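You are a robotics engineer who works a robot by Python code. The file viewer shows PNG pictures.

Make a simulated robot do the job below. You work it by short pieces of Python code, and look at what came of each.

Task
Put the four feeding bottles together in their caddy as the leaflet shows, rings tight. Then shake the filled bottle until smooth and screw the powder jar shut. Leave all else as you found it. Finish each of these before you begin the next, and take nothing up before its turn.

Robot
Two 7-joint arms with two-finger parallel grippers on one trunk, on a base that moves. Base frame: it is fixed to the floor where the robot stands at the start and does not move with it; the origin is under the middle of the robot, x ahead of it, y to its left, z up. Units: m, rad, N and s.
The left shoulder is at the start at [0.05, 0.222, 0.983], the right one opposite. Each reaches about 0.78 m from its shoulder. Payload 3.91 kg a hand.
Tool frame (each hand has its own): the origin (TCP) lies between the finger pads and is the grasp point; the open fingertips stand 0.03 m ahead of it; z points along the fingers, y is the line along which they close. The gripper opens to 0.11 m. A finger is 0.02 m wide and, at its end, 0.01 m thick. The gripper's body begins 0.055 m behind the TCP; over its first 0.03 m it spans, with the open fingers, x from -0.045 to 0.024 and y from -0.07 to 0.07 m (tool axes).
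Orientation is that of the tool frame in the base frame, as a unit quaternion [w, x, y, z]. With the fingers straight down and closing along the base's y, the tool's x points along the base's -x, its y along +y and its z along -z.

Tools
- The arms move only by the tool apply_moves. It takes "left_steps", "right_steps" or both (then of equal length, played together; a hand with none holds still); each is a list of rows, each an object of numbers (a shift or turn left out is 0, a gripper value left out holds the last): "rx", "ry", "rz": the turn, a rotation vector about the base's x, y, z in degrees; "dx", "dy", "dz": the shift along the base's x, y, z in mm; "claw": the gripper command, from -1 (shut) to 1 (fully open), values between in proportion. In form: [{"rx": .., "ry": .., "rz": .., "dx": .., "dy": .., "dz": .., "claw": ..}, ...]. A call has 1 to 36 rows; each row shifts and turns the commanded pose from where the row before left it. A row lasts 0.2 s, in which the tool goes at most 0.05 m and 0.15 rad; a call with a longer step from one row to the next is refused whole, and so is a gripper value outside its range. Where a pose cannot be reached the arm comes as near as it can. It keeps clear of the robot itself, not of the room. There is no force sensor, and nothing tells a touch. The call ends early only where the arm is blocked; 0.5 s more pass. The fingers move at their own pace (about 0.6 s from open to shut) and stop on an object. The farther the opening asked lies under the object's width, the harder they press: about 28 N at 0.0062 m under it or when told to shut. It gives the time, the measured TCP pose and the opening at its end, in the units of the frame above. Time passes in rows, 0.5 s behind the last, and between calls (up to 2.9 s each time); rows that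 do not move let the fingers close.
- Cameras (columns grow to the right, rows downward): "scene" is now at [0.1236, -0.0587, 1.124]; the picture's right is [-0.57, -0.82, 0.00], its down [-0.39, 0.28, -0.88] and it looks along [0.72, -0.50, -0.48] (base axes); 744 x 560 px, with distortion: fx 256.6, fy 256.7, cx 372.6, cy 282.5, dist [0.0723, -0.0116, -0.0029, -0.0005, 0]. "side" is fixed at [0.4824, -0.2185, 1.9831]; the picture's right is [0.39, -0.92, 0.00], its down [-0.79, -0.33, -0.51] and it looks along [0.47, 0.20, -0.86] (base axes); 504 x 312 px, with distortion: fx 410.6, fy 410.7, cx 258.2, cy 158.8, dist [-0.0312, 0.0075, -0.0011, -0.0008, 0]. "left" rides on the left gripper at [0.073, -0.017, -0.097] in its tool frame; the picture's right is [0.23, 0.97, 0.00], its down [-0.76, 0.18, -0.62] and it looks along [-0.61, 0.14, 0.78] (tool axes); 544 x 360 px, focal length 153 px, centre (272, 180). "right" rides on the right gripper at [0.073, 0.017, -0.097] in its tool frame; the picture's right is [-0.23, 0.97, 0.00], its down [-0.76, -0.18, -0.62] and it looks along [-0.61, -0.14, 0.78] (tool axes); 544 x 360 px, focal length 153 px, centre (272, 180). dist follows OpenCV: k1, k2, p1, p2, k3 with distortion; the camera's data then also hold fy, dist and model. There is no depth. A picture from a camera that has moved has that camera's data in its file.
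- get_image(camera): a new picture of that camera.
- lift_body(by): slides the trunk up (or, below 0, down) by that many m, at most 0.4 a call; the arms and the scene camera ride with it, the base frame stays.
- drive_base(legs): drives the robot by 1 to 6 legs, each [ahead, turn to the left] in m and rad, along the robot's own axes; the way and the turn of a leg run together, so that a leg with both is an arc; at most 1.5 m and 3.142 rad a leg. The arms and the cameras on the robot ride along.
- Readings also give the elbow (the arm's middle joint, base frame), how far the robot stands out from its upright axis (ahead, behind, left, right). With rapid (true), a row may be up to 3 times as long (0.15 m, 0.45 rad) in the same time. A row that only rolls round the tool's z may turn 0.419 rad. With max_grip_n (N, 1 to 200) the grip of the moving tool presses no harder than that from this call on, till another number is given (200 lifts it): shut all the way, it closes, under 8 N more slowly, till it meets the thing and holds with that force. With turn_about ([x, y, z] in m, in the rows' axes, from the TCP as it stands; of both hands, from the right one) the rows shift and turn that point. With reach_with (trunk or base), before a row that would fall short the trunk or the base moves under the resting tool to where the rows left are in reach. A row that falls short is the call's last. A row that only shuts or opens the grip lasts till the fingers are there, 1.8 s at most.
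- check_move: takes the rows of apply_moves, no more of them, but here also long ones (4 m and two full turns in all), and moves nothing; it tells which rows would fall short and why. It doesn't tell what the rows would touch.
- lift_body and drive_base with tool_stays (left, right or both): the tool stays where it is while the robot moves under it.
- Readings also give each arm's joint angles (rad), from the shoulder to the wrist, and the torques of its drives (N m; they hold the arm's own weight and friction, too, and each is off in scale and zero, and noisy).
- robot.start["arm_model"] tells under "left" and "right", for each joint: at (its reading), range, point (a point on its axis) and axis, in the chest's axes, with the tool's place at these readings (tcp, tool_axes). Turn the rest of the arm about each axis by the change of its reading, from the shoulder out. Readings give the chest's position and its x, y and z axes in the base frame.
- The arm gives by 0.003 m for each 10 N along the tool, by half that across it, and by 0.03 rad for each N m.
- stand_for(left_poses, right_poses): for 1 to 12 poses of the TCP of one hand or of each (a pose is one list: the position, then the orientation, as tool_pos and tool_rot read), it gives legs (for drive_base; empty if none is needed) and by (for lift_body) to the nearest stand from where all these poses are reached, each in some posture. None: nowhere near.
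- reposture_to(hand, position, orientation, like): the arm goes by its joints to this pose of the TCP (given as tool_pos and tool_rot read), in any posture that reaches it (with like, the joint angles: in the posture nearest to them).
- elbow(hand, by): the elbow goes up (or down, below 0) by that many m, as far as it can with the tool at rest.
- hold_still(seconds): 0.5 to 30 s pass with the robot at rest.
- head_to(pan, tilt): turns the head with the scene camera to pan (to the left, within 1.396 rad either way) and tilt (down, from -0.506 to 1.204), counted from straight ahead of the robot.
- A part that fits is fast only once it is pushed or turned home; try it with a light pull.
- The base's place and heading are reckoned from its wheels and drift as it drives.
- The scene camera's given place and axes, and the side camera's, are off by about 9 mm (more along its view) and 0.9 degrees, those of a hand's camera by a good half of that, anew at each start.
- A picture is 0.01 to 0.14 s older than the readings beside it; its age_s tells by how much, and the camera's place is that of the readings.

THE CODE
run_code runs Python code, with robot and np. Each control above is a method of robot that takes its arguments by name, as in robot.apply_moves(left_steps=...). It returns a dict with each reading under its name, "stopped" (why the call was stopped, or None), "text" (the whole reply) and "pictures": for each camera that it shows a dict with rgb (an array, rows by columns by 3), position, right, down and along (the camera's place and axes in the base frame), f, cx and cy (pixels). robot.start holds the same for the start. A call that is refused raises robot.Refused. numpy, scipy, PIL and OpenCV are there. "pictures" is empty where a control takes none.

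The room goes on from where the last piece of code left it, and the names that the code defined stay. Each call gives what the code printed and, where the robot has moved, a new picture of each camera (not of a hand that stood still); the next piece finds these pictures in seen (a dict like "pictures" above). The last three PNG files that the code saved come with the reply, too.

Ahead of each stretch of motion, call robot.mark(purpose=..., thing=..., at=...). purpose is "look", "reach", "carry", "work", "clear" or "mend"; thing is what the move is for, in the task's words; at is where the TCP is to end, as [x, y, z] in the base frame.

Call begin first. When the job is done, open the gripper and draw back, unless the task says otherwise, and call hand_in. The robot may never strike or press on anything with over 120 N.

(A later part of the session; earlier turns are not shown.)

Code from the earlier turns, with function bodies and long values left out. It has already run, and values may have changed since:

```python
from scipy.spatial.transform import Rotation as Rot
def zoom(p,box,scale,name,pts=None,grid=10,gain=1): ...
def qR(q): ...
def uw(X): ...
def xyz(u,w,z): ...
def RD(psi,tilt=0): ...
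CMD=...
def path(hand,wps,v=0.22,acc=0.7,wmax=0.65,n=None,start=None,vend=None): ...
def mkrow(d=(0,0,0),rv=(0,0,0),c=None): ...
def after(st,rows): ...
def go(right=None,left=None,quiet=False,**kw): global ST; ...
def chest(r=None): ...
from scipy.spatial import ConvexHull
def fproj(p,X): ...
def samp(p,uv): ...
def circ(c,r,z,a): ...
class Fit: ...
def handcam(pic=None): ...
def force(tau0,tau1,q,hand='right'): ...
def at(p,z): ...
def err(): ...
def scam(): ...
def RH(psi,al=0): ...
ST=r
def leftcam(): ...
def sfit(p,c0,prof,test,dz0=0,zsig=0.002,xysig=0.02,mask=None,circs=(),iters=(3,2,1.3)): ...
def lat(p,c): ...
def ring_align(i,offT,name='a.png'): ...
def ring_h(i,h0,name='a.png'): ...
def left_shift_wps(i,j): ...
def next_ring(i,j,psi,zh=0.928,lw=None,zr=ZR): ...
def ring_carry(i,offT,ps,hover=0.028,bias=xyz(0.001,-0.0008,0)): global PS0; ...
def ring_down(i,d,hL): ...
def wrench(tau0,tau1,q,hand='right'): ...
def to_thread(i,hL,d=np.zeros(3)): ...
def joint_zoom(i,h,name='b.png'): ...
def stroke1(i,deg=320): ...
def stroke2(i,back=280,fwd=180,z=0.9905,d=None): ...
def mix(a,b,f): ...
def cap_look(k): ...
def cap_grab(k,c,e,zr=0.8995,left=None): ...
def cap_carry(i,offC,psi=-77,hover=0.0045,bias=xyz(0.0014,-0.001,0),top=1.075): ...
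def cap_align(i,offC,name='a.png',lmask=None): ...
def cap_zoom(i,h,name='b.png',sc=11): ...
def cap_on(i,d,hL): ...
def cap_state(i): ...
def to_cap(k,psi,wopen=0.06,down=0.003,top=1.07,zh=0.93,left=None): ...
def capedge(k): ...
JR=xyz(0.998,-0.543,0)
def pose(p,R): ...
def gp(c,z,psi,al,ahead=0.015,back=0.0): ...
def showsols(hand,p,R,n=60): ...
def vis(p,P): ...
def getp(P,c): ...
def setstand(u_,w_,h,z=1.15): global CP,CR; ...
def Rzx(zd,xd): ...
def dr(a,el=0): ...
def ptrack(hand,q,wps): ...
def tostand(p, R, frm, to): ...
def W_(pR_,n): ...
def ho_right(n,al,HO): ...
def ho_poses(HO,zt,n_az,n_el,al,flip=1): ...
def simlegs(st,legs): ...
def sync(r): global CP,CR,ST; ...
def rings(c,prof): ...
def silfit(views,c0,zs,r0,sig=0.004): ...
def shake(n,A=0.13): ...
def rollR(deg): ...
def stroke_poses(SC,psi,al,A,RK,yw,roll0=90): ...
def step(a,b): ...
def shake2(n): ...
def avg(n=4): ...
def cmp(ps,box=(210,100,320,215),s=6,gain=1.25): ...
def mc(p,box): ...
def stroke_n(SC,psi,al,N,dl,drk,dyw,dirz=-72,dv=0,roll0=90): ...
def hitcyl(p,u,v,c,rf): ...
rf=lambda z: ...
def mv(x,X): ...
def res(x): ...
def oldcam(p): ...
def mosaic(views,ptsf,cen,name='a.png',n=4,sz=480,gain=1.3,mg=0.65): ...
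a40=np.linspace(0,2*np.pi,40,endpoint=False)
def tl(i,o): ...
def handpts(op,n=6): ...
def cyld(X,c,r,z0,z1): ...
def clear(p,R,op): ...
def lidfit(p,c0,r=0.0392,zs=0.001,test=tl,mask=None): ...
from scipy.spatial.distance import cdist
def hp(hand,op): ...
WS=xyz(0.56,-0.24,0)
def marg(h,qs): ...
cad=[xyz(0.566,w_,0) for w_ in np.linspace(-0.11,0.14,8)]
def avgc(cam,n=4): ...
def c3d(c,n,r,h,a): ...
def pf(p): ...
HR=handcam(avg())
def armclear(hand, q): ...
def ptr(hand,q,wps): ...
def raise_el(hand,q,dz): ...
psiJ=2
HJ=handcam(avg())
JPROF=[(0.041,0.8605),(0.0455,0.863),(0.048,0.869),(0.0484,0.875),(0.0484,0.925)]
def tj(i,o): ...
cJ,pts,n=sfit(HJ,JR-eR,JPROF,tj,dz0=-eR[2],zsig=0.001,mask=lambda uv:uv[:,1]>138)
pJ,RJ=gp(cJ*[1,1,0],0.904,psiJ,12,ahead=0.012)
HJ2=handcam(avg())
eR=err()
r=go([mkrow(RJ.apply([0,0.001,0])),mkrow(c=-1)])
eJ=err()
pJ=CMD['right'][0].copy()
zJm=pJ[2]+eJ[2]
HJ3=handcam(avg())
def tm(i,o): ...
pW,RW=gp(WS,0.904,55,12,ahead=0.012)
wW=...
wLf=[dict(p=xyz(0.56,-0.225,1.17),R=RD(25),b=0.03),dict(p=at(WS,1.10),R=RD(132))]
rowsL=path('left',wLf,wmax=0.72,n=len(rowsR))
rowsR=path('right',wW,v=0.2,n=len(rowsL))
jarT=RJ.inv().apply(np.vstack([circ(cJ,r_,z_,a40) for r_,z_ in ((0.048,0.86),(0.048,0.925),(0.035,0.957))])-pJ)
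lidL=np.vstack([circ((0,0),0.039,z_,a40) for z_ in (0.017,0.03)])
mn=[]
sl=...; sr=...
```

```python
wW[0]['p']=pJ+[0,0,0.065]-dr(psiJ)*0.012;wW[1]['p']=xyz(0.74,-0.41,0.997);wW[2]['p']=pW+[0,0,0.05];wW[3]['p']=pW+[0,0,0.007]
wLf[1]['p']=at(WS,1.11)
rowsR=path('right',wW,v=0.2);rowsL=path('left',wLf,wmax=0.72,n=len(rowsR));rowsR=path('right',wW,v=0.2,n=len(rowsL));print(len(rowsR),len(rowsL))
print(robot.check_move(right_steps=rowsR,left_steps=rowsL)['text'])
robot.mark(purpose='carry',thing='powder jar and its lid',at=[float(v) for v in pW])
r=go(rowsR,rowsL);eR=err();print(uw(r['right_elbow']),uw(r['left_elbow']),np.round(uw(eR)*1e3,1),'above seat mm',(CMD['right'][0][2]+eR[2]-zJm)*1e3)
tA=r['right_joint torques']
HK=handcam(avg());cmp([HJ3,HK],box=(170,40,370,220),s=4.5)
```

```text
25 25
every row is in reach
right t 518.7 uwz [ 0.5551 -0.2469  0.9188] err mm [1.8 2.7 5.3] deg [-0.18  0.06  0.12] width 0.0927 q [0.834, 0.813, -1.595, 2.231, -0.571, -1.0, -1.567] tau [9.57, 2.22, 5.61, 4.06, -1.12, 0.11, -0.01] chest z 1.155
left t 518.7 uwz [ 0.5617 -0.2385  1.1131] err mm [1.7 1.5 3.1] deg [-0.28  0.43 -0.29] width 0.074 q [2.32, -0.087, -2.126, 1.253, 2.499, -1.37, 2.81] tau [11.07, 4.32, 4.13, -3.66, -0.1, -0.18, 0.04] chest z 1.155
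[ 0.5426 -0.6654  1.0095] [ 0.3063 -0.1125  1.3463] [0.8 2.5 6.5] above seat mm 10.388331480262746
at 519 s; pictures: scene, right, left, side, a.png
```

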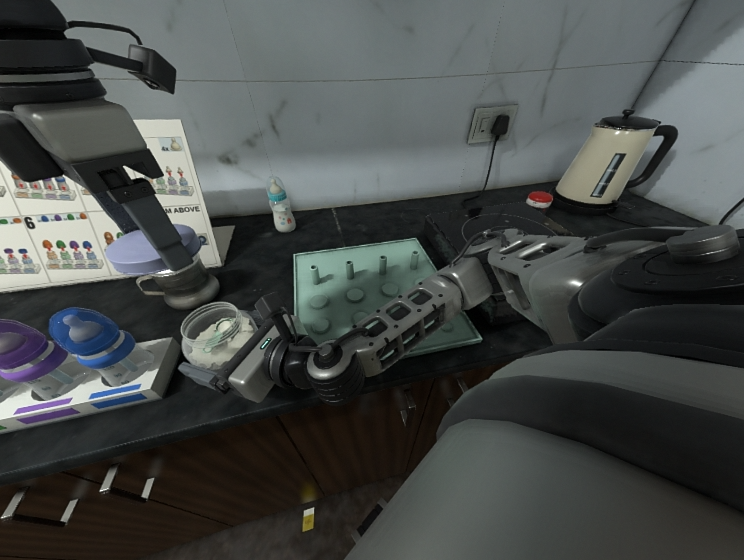

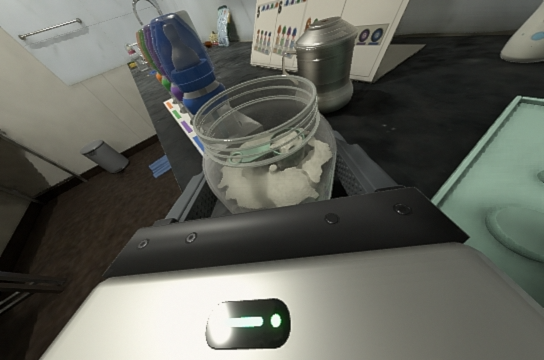

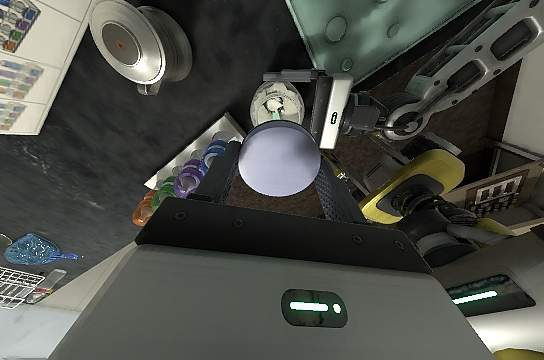

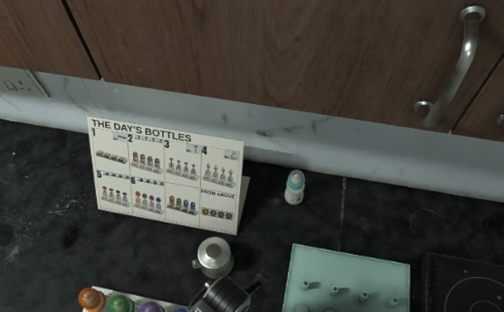

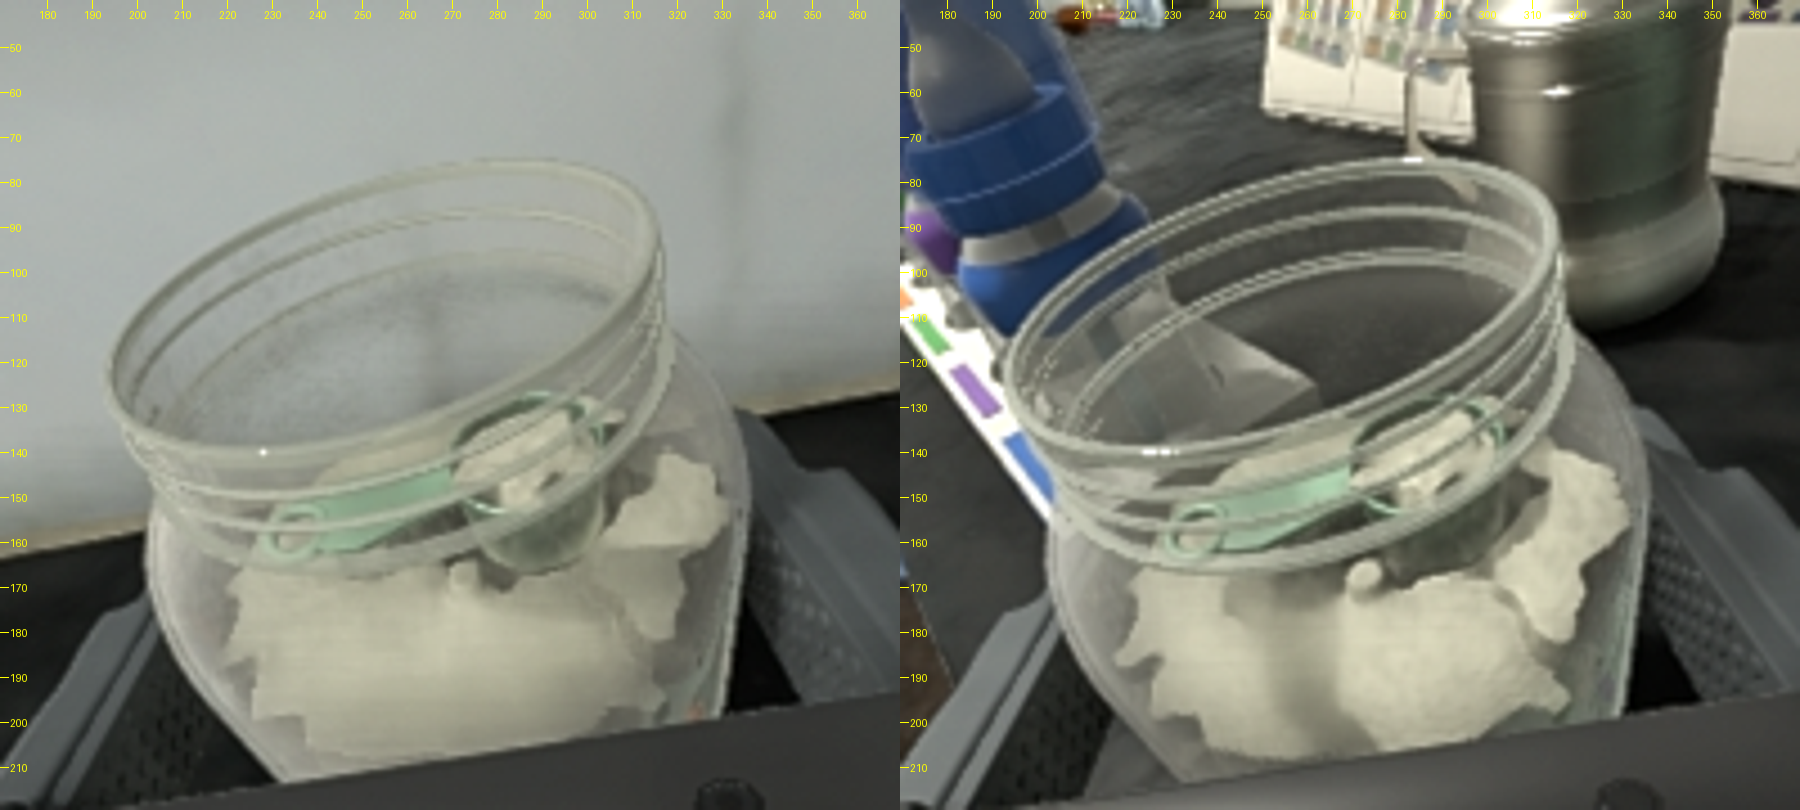

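```python
HL=leftcam();HL['rgb']=avgc('left',6)['rgb'];SS=scam();SS['rgb']=avgc('scene',6)['rgb']
RLm=qR(ST['left_tool_rot']);pLm=CMD['left'][0]
cl0=pLm+RLm.apply([0,0,0.0235]);up=np.array([0,0,1.])
V2={'l':HL,'s':SS}
def pf(p):
    off=np.zeros(3) if p is HL else HL['err']
    return fproj(p,np.vstack([c3d(cl0+off,up,r_,h,a40) for r_,h in ((0.0384,-0.0063),(0.0373,0.0063))]))
mosaic(V2,pf,None,n=2,sz=900,gain=1.3,mg=0.62)
```

```text
at 519 s; pictures: a.png
```

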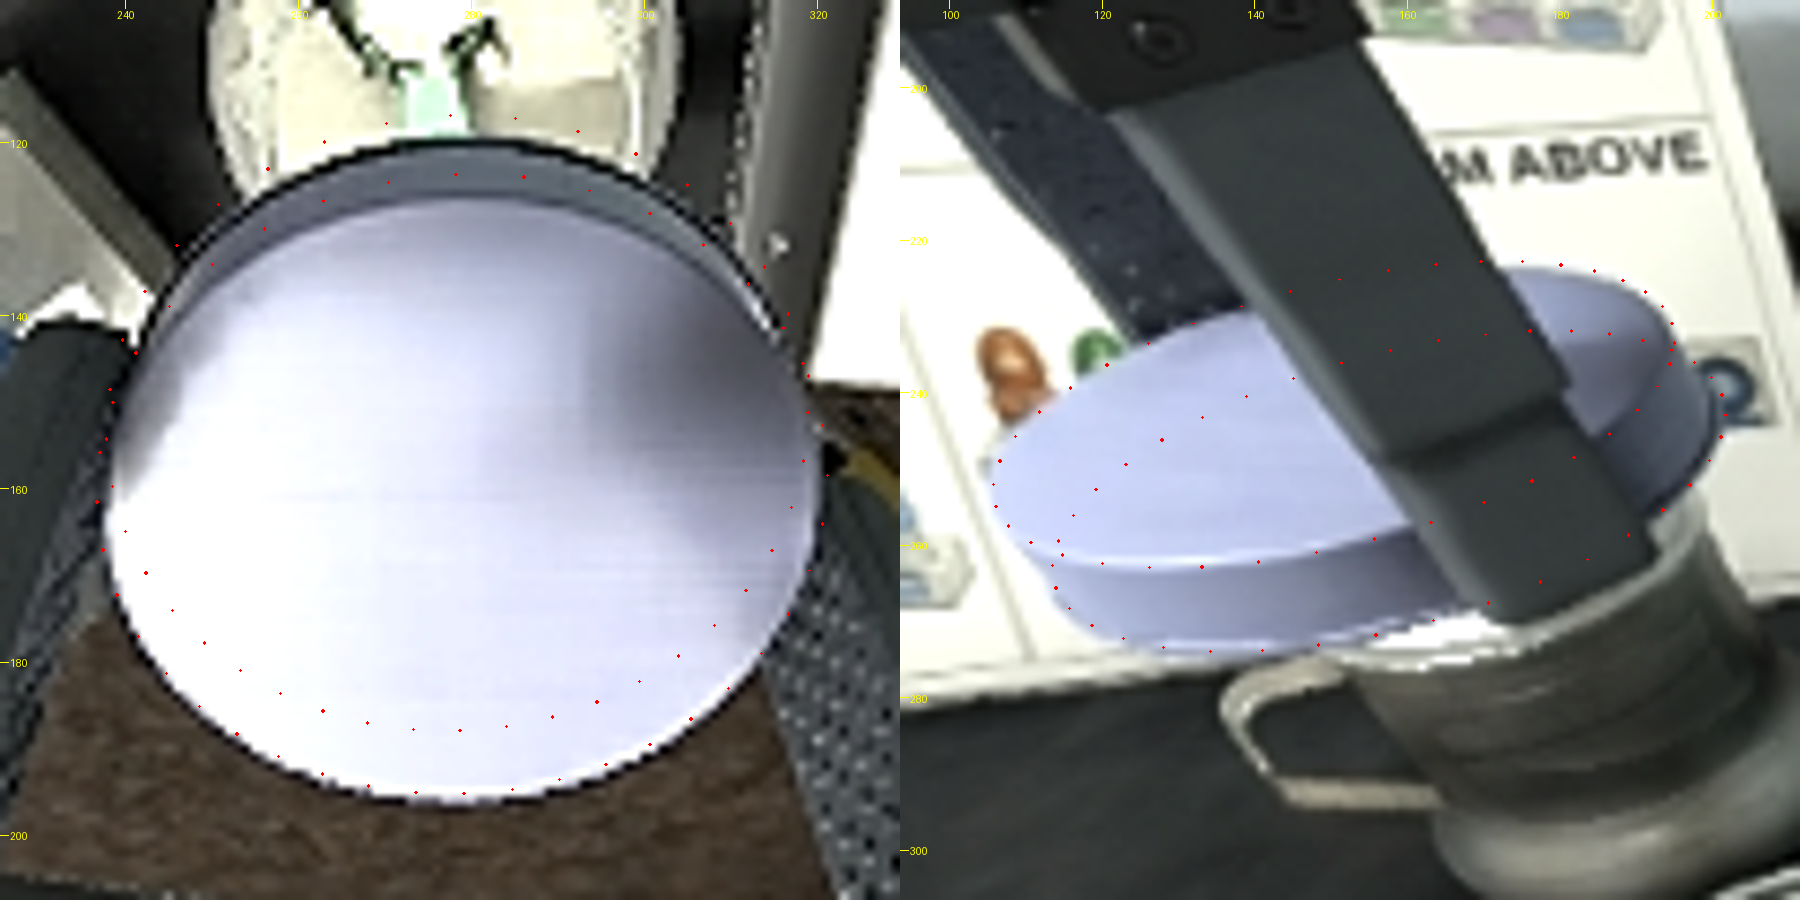

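```python
eL=HL['err'];print(np.round(uw(eL)*1e3,1))
jarW=CMD['right'][0]+eR+RW.apply(RJ.inv().apply(at(cJ,0.957)-pJ))*1;print('jar axis',uw(jarW))
offL=np.array([-0.0015,0,0])
tL=at(jarW,0.957+0.012+0.030)-RD(132).apply(offL)-eL*[0.7,0.7,0.7]
rowsL=path('left',[dict(p=tL)],v=0.14)
rowsR=[mkrow((0,0,-d)) for d in (0.004,0.004,0.0025,0.0012)]
robot.mark(purpose='carry',thing='lid onto the powder jar',at=[float(v) for v in tL])
r=go(rowsR,rowsL);eR=err();print(np.round(uw(eR)*1e3,1),'above seat mm',(CMD['right'][0][2]+eR[2]-zJm)*1e3,force(tA,r['right_joint torques'],r['right_joint angles']))
def three():
    global HR,HL,SS,eR,eL
    HR=handcam(avg(6));HL=leftcam();HL['rgb']=avgc('left',6)['rgb'];SS=scam();SS['rgb']=avgc('scene',6)['rgb'];eR=err();eL=HL['err']
three()
mouth=CMD['right'][0]+eR+RW.apply(RJ.inv().apply(at(cJ,0.957-0.002)-pJ));lidc=CMD['left'][0]+eL+CMD['left'][1].apply(offL+[0,0,0.0235])
print(uw(mouth),uw(lidc))
def pf(p):
    off=np.zeros(3) if p is SS else -eR if p is HR else -eL
    return fproj(p,np.vstack([c3d(lidc+off,up,r_,h,a40) for r_,h in ((0.0384,-0.0063),(0.0373,0.0063))]+[c3d(mouth+off,up,0.035,0,a40),c3d(mouth+off,up,0.0484,-0.032,a40)]))
mosaic({'r':HR,'l':HL,'s':SS},pf,None,n=3,sz=660,gain=1.2,mg=0.58)
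```

```text
[1.9 1.8 4. ]
jar axis [ 0.56   -0.2369  0.9705]
right t 520.7 uwz [ 0.5532 -0.2487  0.9093] err mm [-0.1  1.   7.5] deg [-0.07 -0.26 -0.09] width 0.0927 q [0.81, 0.805, -1.6, 2.201, -0.613, -0.99, -1.546] tau [7.61, 2.09, 3.44, 2.8, -0.29, 0.17, 0.06] chest z 1.1549
left t 520.7 uwz [ 0.5601 -0.2397  1.0011] err mm [ 0.5 -0.4  4.9] deg [-0.13  0.47 -0.4 ] width 0.074 q [2.161, -0.12, -2.231, 1.384, 2.388, -1.108, 2.885] tau [12.15, 3.95, 4.45, -2.69, -0.09, 0.03, 0.13] chest z 1.1549
[0.  1.4 7.3] above seat mm -0.43887052652025194 [-1.0604  2.2036 -5.9332]
[ 0.5592 -0.238   0.9576] [ 0.5595 -0.2377  0.9779]
at 522 s; pictures: scene, right, left, side, a.png
```

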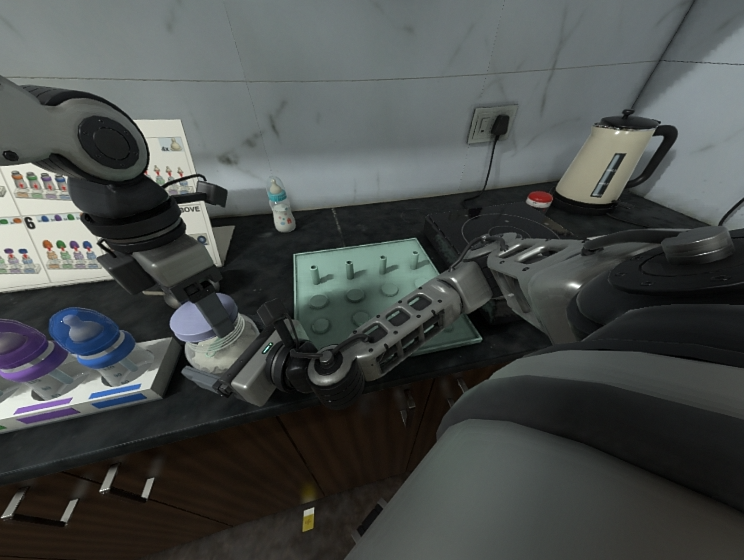

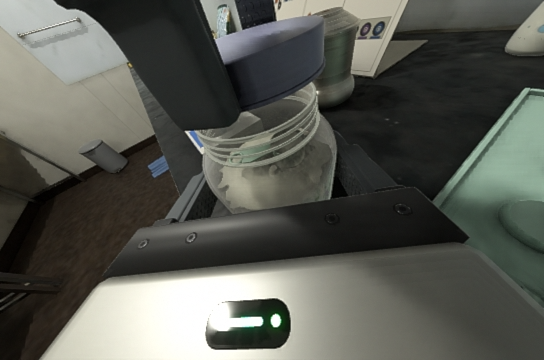

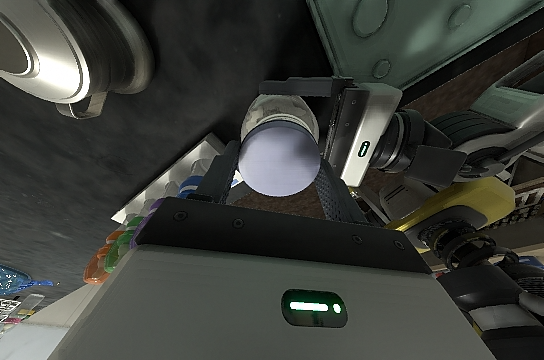

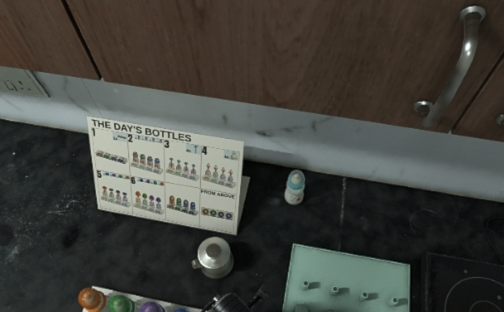

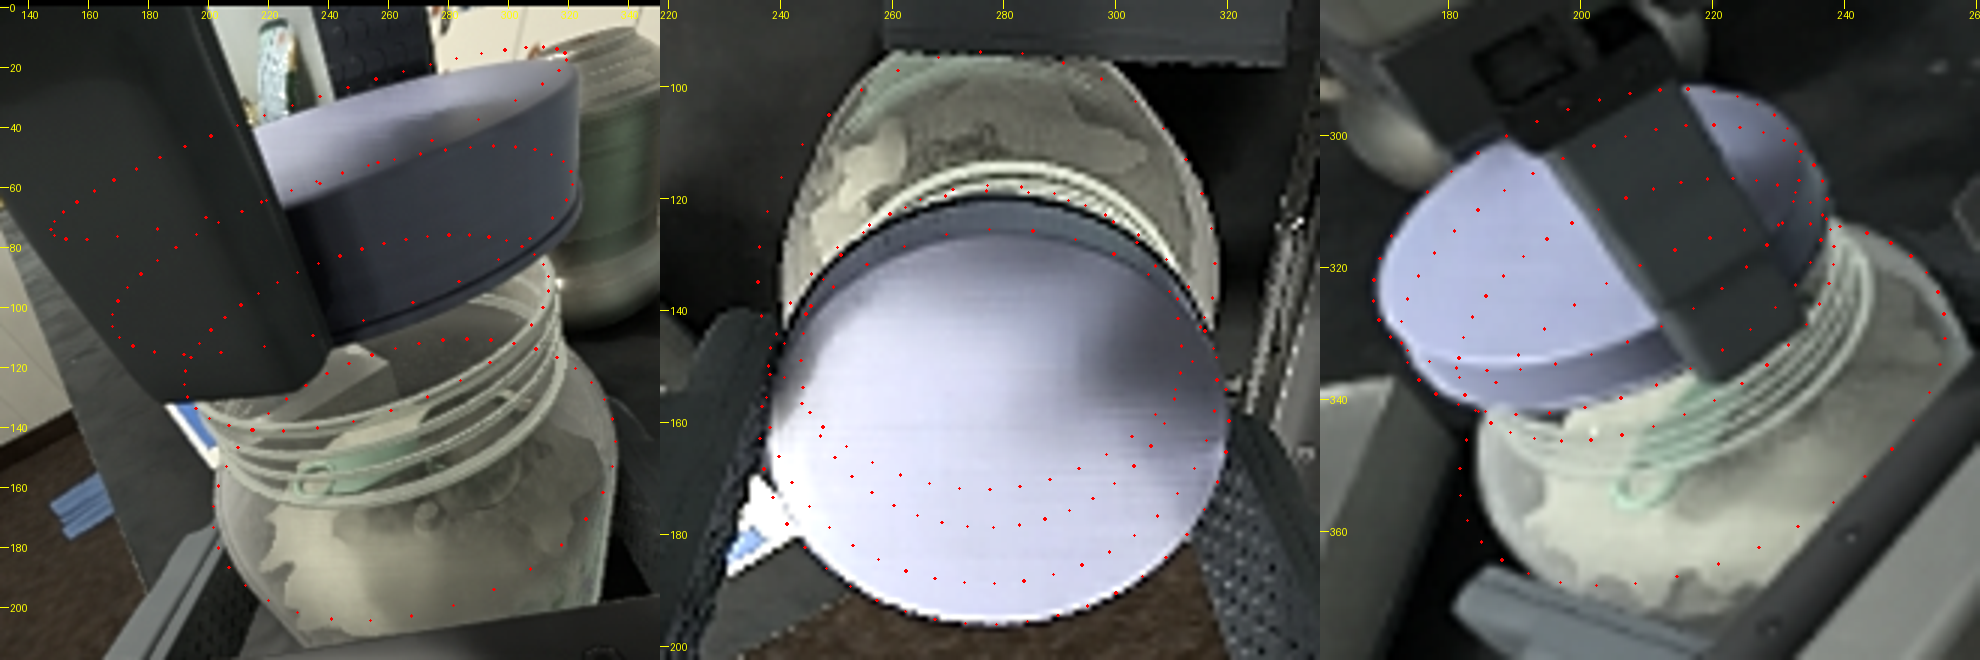

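```python
zoom(HR,(185,5,350,205),6,'a.png',gain=1.5)
zoom(HL,(230,88,330,200),10,'b.png',gain=1.0)
zoom(SS,(163,285,265,375),11,'c.png',gain=1.1)
```

```text
at 522 s; pictures: a.png, b.png, c.png
```

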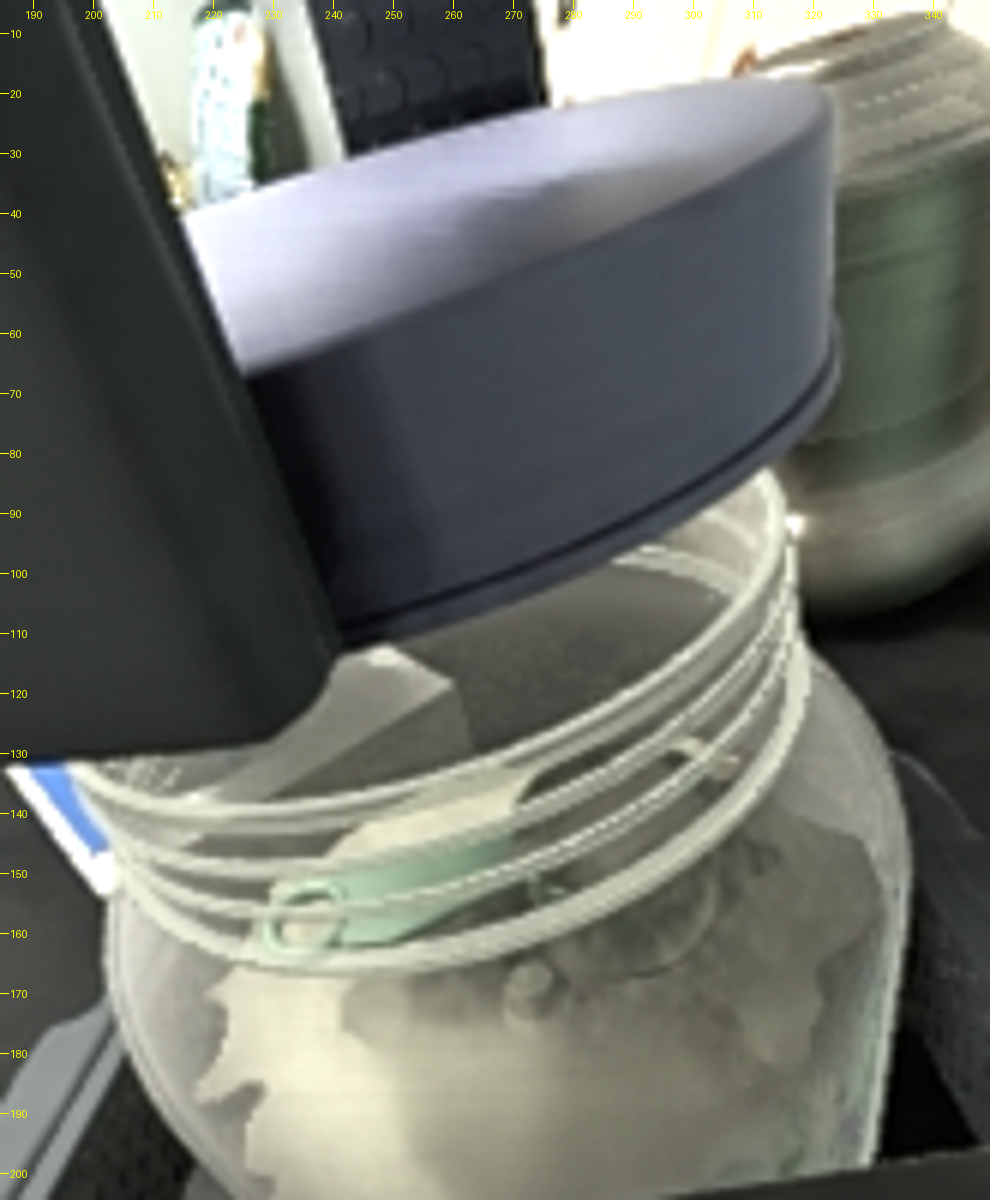

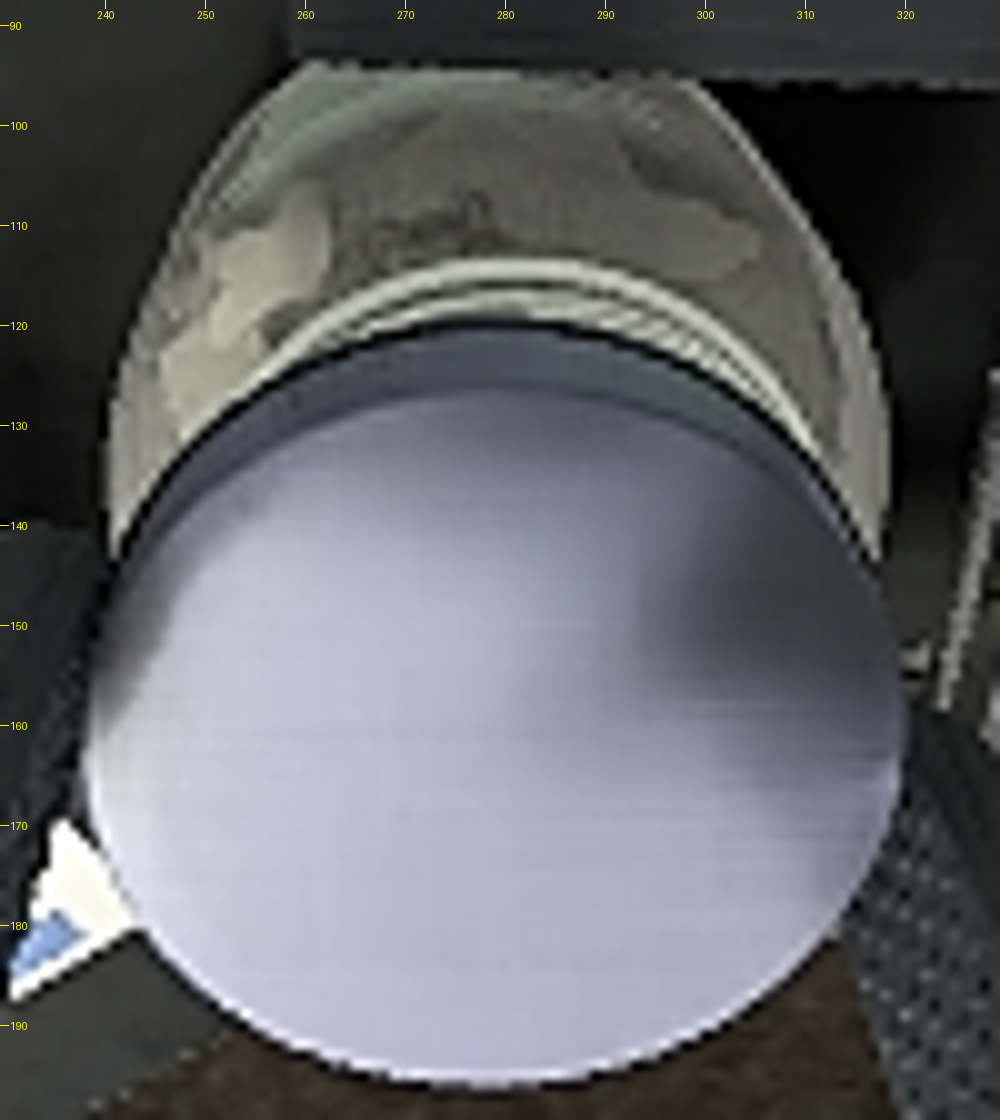

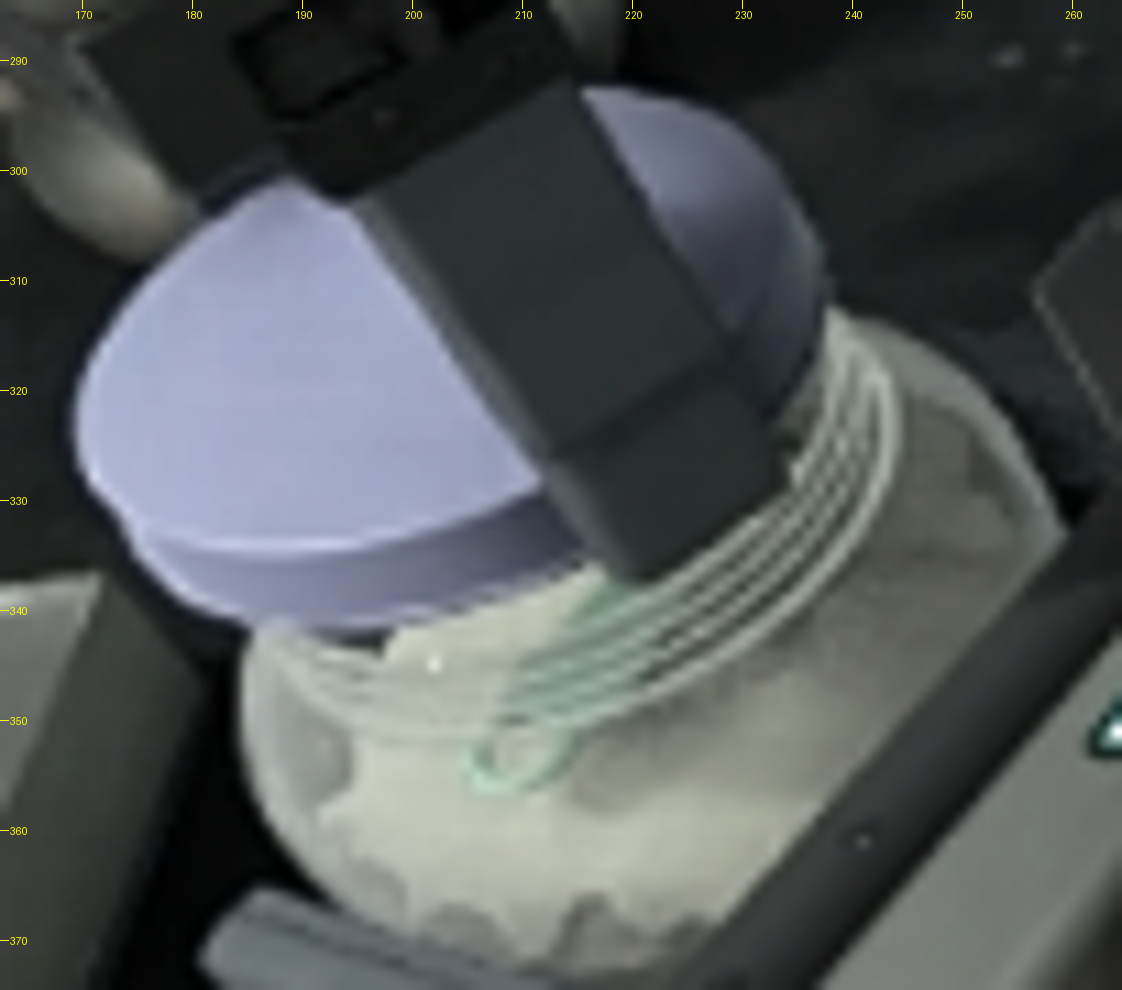

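```python
def Z(box,s,L): return np.array(L,float)/s+np.array(box)-0.5
zr=lambda L:Z((185,5),6,L);zl=lambda L:Z((230,88),10,L);zs_=lambda L:Z((163,285),11,L)
OBS=[('r','top',zr([(190,210),(280,181),(350,157),(450,132),(545,110),(650,90),(740,80),(790,80),(822,92),(835,115),(250,376),(350,344),(450,305),(550,264),(650,221),(740,174),(800,138)])),
('r','bot',zr([(345,652),(440,631),(520,601),(600,562),(680,520),(750,476),(810,425),(836,380)])),
('r','mouth',zr([(90,785),(140,804),(200,810),(300,806),(400,787),(500,755),(600,710),(680,660),(740,600),(775,540),(772,495)])),
('r','bead',zr([(130,895),(200,945),(300,965),(400,963),(500,946),(600,910),(700,848),(770,770),(798,690)])),
('r','sil',zr([(105,960),(125,1040),(170,1120),(912,870),(900,980),(885,1100)])),
('l','top',zl([(85,760),(100,850),(150,935),(230,1010),(330,1060),(480,1083),(620,1065),(740,1010),(830,930),(885,840),(903,740),(200,505),(300,436),(400,400),(500,389),(600,398),(700,436),(800,515)])),
('l','bot',zl([(125,530),(190,440),(280,372),(380,330),(500,314),(620,328),(720,372),(810,450),(870,540)])),
('l','bead',zl([(260,382),(330,320),(425,280),(520,269),(615,281),(712,333),(782,412)])),
('l','sil',zl([(108,470),(115,380),(150,290),(200,190),(260,100),(890,460),(880,370),(840,270),(770,165),(710,95)])),
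('s','top',zs_([(285,177),(200,230),(130,300),(85,370),(75,425),(90,480),(150,537),(250,550),(350,542),(450,520),(530,490),(590,86),(660,91),(720,112),(770,160)])),
('s','bot',zs_([(140,558),(200,608),(280,628),(360,626),(450,604),(550,570),(790,400),(820,345),(828,290)])),
('s','bead',zs_([(290,680),(350,722),(450,738),(550,725),(650,692),(750,637),(830,565),(880,485),(895,420),(880,370)])),
('s','sil',zs_([(240,700),(250,780),(290,850),(970,380),(1030,460)]))]
# far half of mouth and bead from the earlier picture (same hold)
zk=lambda L:Z((170,40),4.5,[(a-900,b) for a,b in L])
OBS.append(('r','mouth',zk([(1010,370),(1040,313),(1120,255),(1220,207),(1320,175),(1413,160),(1490,167),(1540,198)])))
aF=np.linspace(0,2*np.pi,361)
def pd(P,C):
    a=C[:-1];b=C[1:]-a;t=np.clip(((P[:,None]-a)*b).sum(2)/((b*b).sum(1)+1e-12),0,1);D=P[:,None]-a-t[...,None]*b
    k=np.argmin((D*D).sum(2),1);i=np.arange(len(P));return np.linalg.norm(D[i,k],axis=1)*np.sign(b[k,0]*D[i,k,1]-b[k,1]*D[i,k,0])
CAM={'r':HR,'l':HL,'s':SS};OFF={'r':-eR,'l':-eL,'s':np.zeros(3)}
def curve(d,cam,kind):
    o=OFF[cam]+d['e'+cam];n=np.r_[d['t'],1];n/=np.linalg.norm(n);p=CAM[cam]
    if kind=='top': return fproj(p,c3d(d['L']+o,n,d['g'][0],d['g'][2],aF))
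    if kind=='bot': return fproj(p,c3d(d['L']+o,n,d['g'][1],0,aF))
    if kind=='mouth': return fproj(p,c3d(d['M']+o,up,d['j'][0],0,aF))
    if kind=='bead': return fproj(p,c3d(d['M']+o,up,d['j'][1],-d['j'][2],aF))
    R_=d['j'][3];X=fproj(p,np.vstack([c3d(d['M']+o,up,r_,z_,aF[::3]) for r_,z_ in ((R_,-0.087),(R_,-d['j'][4]),(R_-0.001,-d['j'][4]+0.005),(R_-0.004,-d['j'][4]+0.010))]));h=ConvexHull(X).vertices;return X[np.r_[h,h[0]]]
G=Fit();G.add('L',lidc-up*0.0063,[0.01]*3);G.add('t',[0,0],[0.05]*2);G.add('g',[0.0375,0.0384,0.0128],[0.001,0.0005,0.002]);G.add('M',mouth,[0.005,0.005,0.003]);G.add('j',[0.0345,0.036,0.014,0.048,0.032],[0.002,0.002,0.004,0.0005,0.005])
G.add('er',[0,0,0],[0.002]*3);G.add('el',[0,0,0],[0.002]*3);G.add('es',[0,0,0],[0.004]*3)
o=G.solve(lambda d:[pd(P,curve(d,c_,k_))/0.4 for c_,k_,P in OBS]);d=G.v
print({k:np.round(v if k in 'gjt' else uw(v),4) for k,v in d.items()})
print('lid bottom - mouth mm',np.round(uw(d['L']-d['M'])*1e3,2),'tilt deg (u,w)',np.degrees(uw(np.r_[d['t'],0])[:2]))
print([(c_,k_,np.round(np.sqrt(np.mean(pd(P,curve(d,c_,k_))**2)),2)) for c_,k_,P in OBS])
GJ=G
```

```text
{'L': array([ 0.5594, -0.2376,  0.9691]), 't': array([0.0134, 0.0016]), 'g': array([0.0372, 0.0388, 0.0135]), 'M': array([ 0.5578, -0.2398,  0.9583]), 'j': array([0.0337, 0.0357, 0.0146, 0.0474, 0.036 ]), 'er': array([ 0.0011, -0.0006,  0.0005]), 'el': array([-0.0018,  0.0004, -0.0006]), 'es': array([ 0.0016, -0.0004,  0.0013])}
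lid bottom - mouth mm [ 1.68  2.18 10.77] tilt deg (u,w) [ 0.7687 -0.0628]
[('r', 'top', np.float64(0.61)), ('r', 'bot', np.float64(0.39)), ('r', 'mouth', np.float64(0.51)), ('r', 'bead', np.float64(0.55)), ('r', 'sil', np.float64(0.69)), ('l', 'top', np.float64(0.3)), ('l', 'bot', np.float64(0.23)), ('l', 'bead', np.float64(0.25)), ('l', 'sil', np.float64(0.19)), ('s', 'top', np.float64(0.33)), ('s', 'bot', np.float64(0.47)), ('s', 'bead', np.float64(0.23)), ('s', 'sil', np.float64(0.26)), ('r', 'mouth', np.float64(0.95))]
at 522 s; pictures: none, as the robot has not moved
```

```python
tL0=ST['left_joint torques'];pL0=CMD['left'][0]+eL;RL0=qR(ST['left_tool_rot']);d0={k:v.copy() for k,v in GJ.v.items()};CAM0=dict(CAM);OFF0=dict(OFF)
n0=np.r_[d0['t'],1];n0/=np.linalg.norm(n0);rvc=np.cross(n0,up)
lidTool=RL0.inv().apply(d0['L']-pL0);nTool=RL0.inv().apply(n0);print('lid bottom centre in left tool',lidTool.round(4),nTool.round(4))
dl=d0['M']+up*0.003-d0['L']
dT=dl+(d0['L']-pL0)-Rot.from_rotvec(rvc).apply(d0['L']-pL0);print(uw(dT))
r=go(left=path('left',[dict(p=CMD['left'][0]+dT,R=Rot.from_rotvec(rvc)*CMD['left'][1])],v=0.02,n=3))
def refit(show=True):
    global CAM,OFF
    three();cam={'r':HR,'l':HL,'s':SS};off={'r':-eR,'l':-eL,'s':np.zeros(3)}
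    d=dict(d0);Rm=qR(ST['left_tool_rot']);d['L']=CMD['left'][0]+eL+Rm.apply(lidTool);n=Rm.apply(nTool);d['t']=n[:2]/n[2]
    OB=[]
    for c_,k_,P in OBS[:-1]:
        CAM,OFF=CAM0,OFF0;C0=curve(d0,c_,k_);CAM,OFF=cam,off;C1=curve(d,c_,k_);Q=[]
        for p_ in P:
            k=np.argmin(np.linalg.norm(C0-p_,axis=1))
            if k_=='sil':
                k=min(k,len(C0)-2);t_=C0[k+1]-C0[k];sh=fproj(cam[c_],d['M']-up*0.04+off[c_])[0]-fproj(CAM0[c_],d0['M']-up*0.04+OFF0[c_])[0];q_=p_+sh
            else: k=min(max(k,1),len(C0)-2);t_=C0[k+1]-C0[k-1];q_=p_+C1[k]-C0[k]
            nr=np.array([t_[1],-t_[0]])/np.linalg.norm(t_);tt=np.arange(-2.5,2.6,0.25);T=samp(CAM0[c_],p_+tt[:,None]*nr);T=T-T.mean(0);ss=np.arange(-4,4.01,0.125)
            S=samp(cam[c_],q_+(ss[:,None,None]+tt[None,:,None])*nr);S=S-S.mean(1,keepdims=True);cc=(S*T).sum((1,2))/np.sqrt((S*S).sum((1,2))*(T*T).sum()+1e-9)
            j=np.argmax(cc-0.004*ss**2)
            if cc[j]>0.85: Q.append(q_+ss[j]*nr)
        if Q: OB.append((c_,k_,np.array(Q)))
    G=Fit()
    for k,v in d.items(): G.add(k,v,{'L':[0.003]*3,'t':[0.01]*2,'M':[0.0007]*3,'er':[0.0007]*3,'el':[0.002]*3,'es':[0.002]*3}.get(k))
    G.solve(lambda d:[pd(P,curve(d,c_,k_))/0.4 for c_,k_,P in OB],free=['L','t','M','er','el','es'],loss='cauchy');d1=G.v
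    print('readings: lid-mouth',np.round(uw(d['L']-d['M'])*1e3,2),'| pictures',np.round(uw(d1['L']-d1['M'])*1e3,2),'tilt',np.degrees(uw(np.r_[d1['t'],0])[:2]).round(2),[(c_+k_,len(P)) for c_,k_,P in OB])
    if show: mosaic(cam,lambda p:np.vstack([curve(d1,[c for c in cam if cam[c] is p][0],k_)[::9] for k_ in ('top','bot','mouth','bead')]),None,n=3,sz=660,gain=1.3,mg=0.6)
    return d1
d1=refit()
```

```text
lid bottom centre in left tool [-0.0015 -0.0002  0.0323] [ 0.0059 -0.0017 -1.    ]
[-0.0021 -0.0021 -0.0078]
left t 525.9 uwz [ 0.556  -0.2395  0.9919] err mm [-1.5  1.9  3.5] deg [ 0.08  0.1  -0.29] width 0.074 q [2.162, -0.12, -2.241, 1.426, 2.365, -1.058, 2.916] tau [10.92, 4.27, 4.65, -2.74, -0.02, -0.09, 0.04] chest z 1.1548
readings: lid-mouth [-1.66  0.65  1.46] | pictures [-0.87  0.2   1.5 ] tilt [-0.24  0.01] [('rtop', 13), ('rbot', 7), ('rmouth', 1), ('rbead', 9), ('rsil', 6), ('ltop', 17), ('lbot', 6), ('lbead', 5), ('lsil', 10), ('stop', 15), ('sbot', 8), ('sbead', 7), ('ssil', 5)]
at 527 s; pictures: scene, left, side, a.png
```

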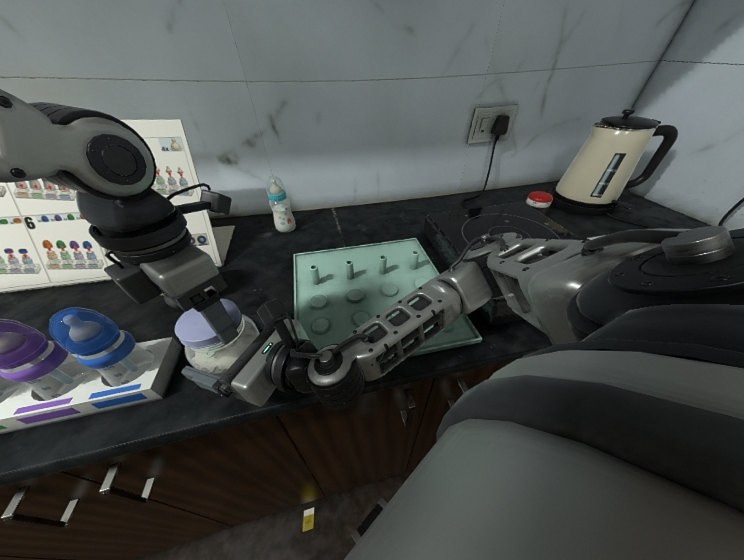

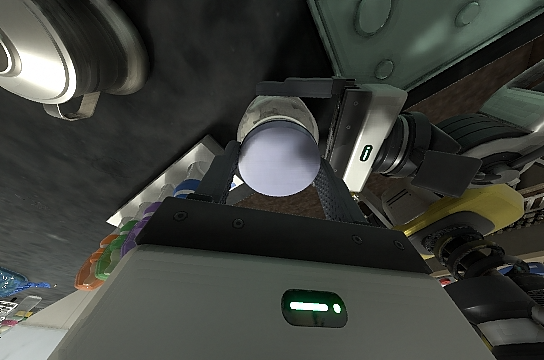

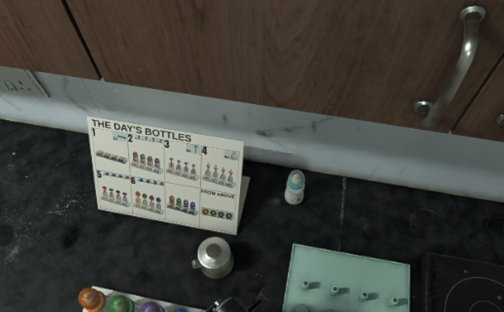

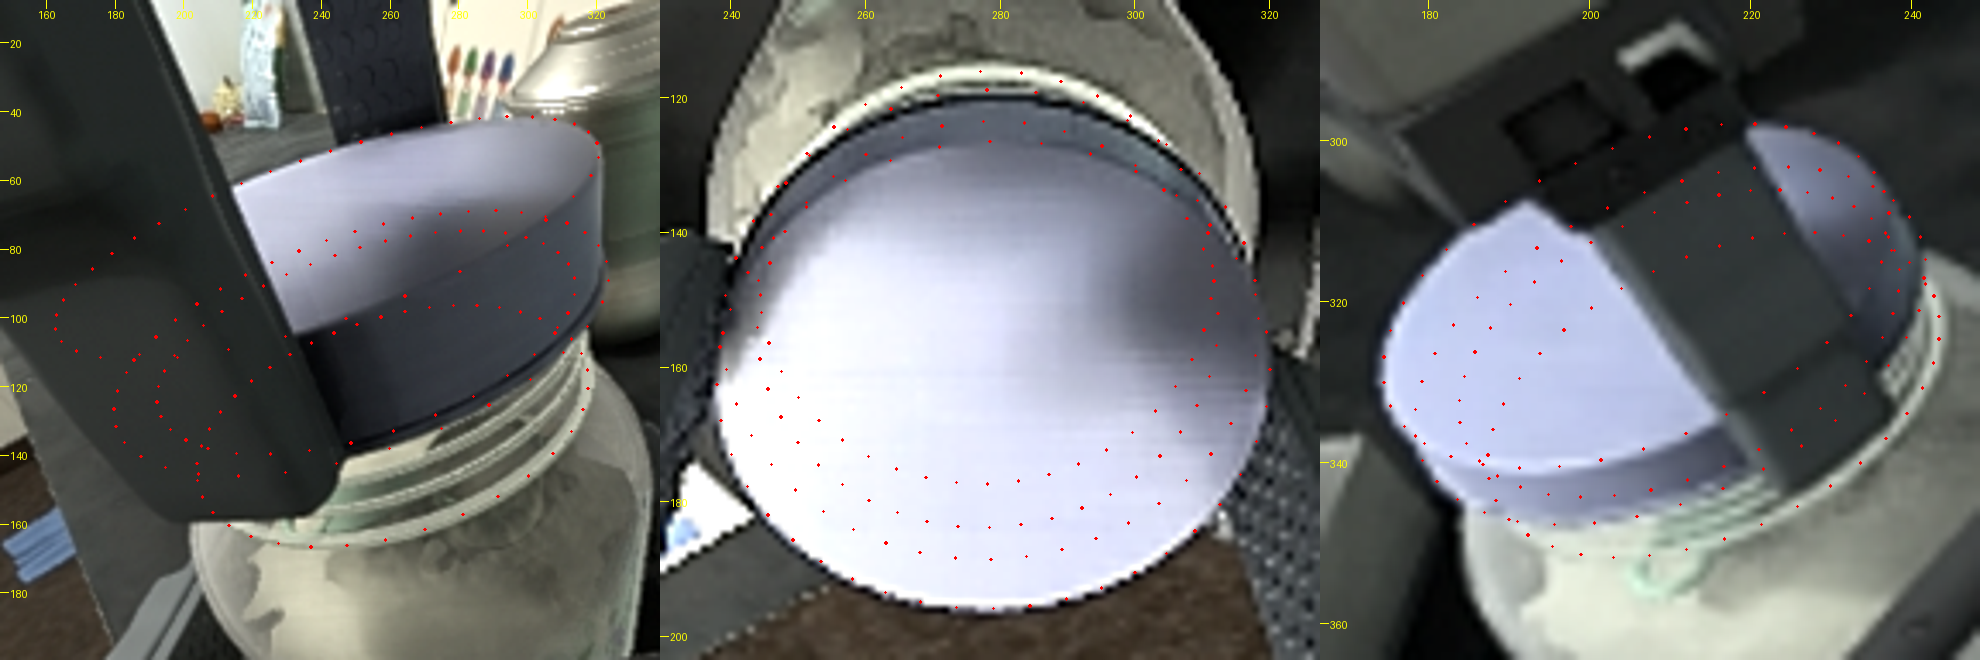

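```python
tL1=ST['left_joint torques'];tR1=ST['right_joint torques']
r=go(left=[mkrow(xyz(0.001,-0.0002,-0.0008)),mkrow((0,0,-0.002)),mkrow((0,0,-0.002)),mkrow((0,0,-0.002)),mkrow((0,0,-0.0015))])
print('force',force(tL1,r['left_joint torques'],r['left_joint angles'],'left'))
d1=refit()
```

```text
left t 531.0 uwz [ 0.5599 -0.2413  0.9837] err mm [1.4 0.3 3.6] deg [ 0.04  0.26 -0.4 ] width 0.074 q [2.143, -0.127, -2.248, 1.417, 2.358, -1.049, 2.916] tau [11.19, 3.22, 3.81, -3.06, -0.11, -0.12, 0.08] chest z 1.1548
force [ 2.8042 -1.9182 -1.2683]
readings: lid-mouth [ 1.09 -0.58 -6.49] | pictures [-0.12 -0.   -6.43] tilt [-0.35 -0.19] [('rtop', 13), ('rbot', 7), ('rmouth', 2), ('rbead', 5), ('rsil', 5), ('ltop', 17), ('lbot', 5), ('lbead', 2), ('lsil', 9), ('stop', 15), ('sbot', 7), ('sbead', 3), ('ssil', 5)]
at 532 s; pictures: scene, left, side, a.png
```

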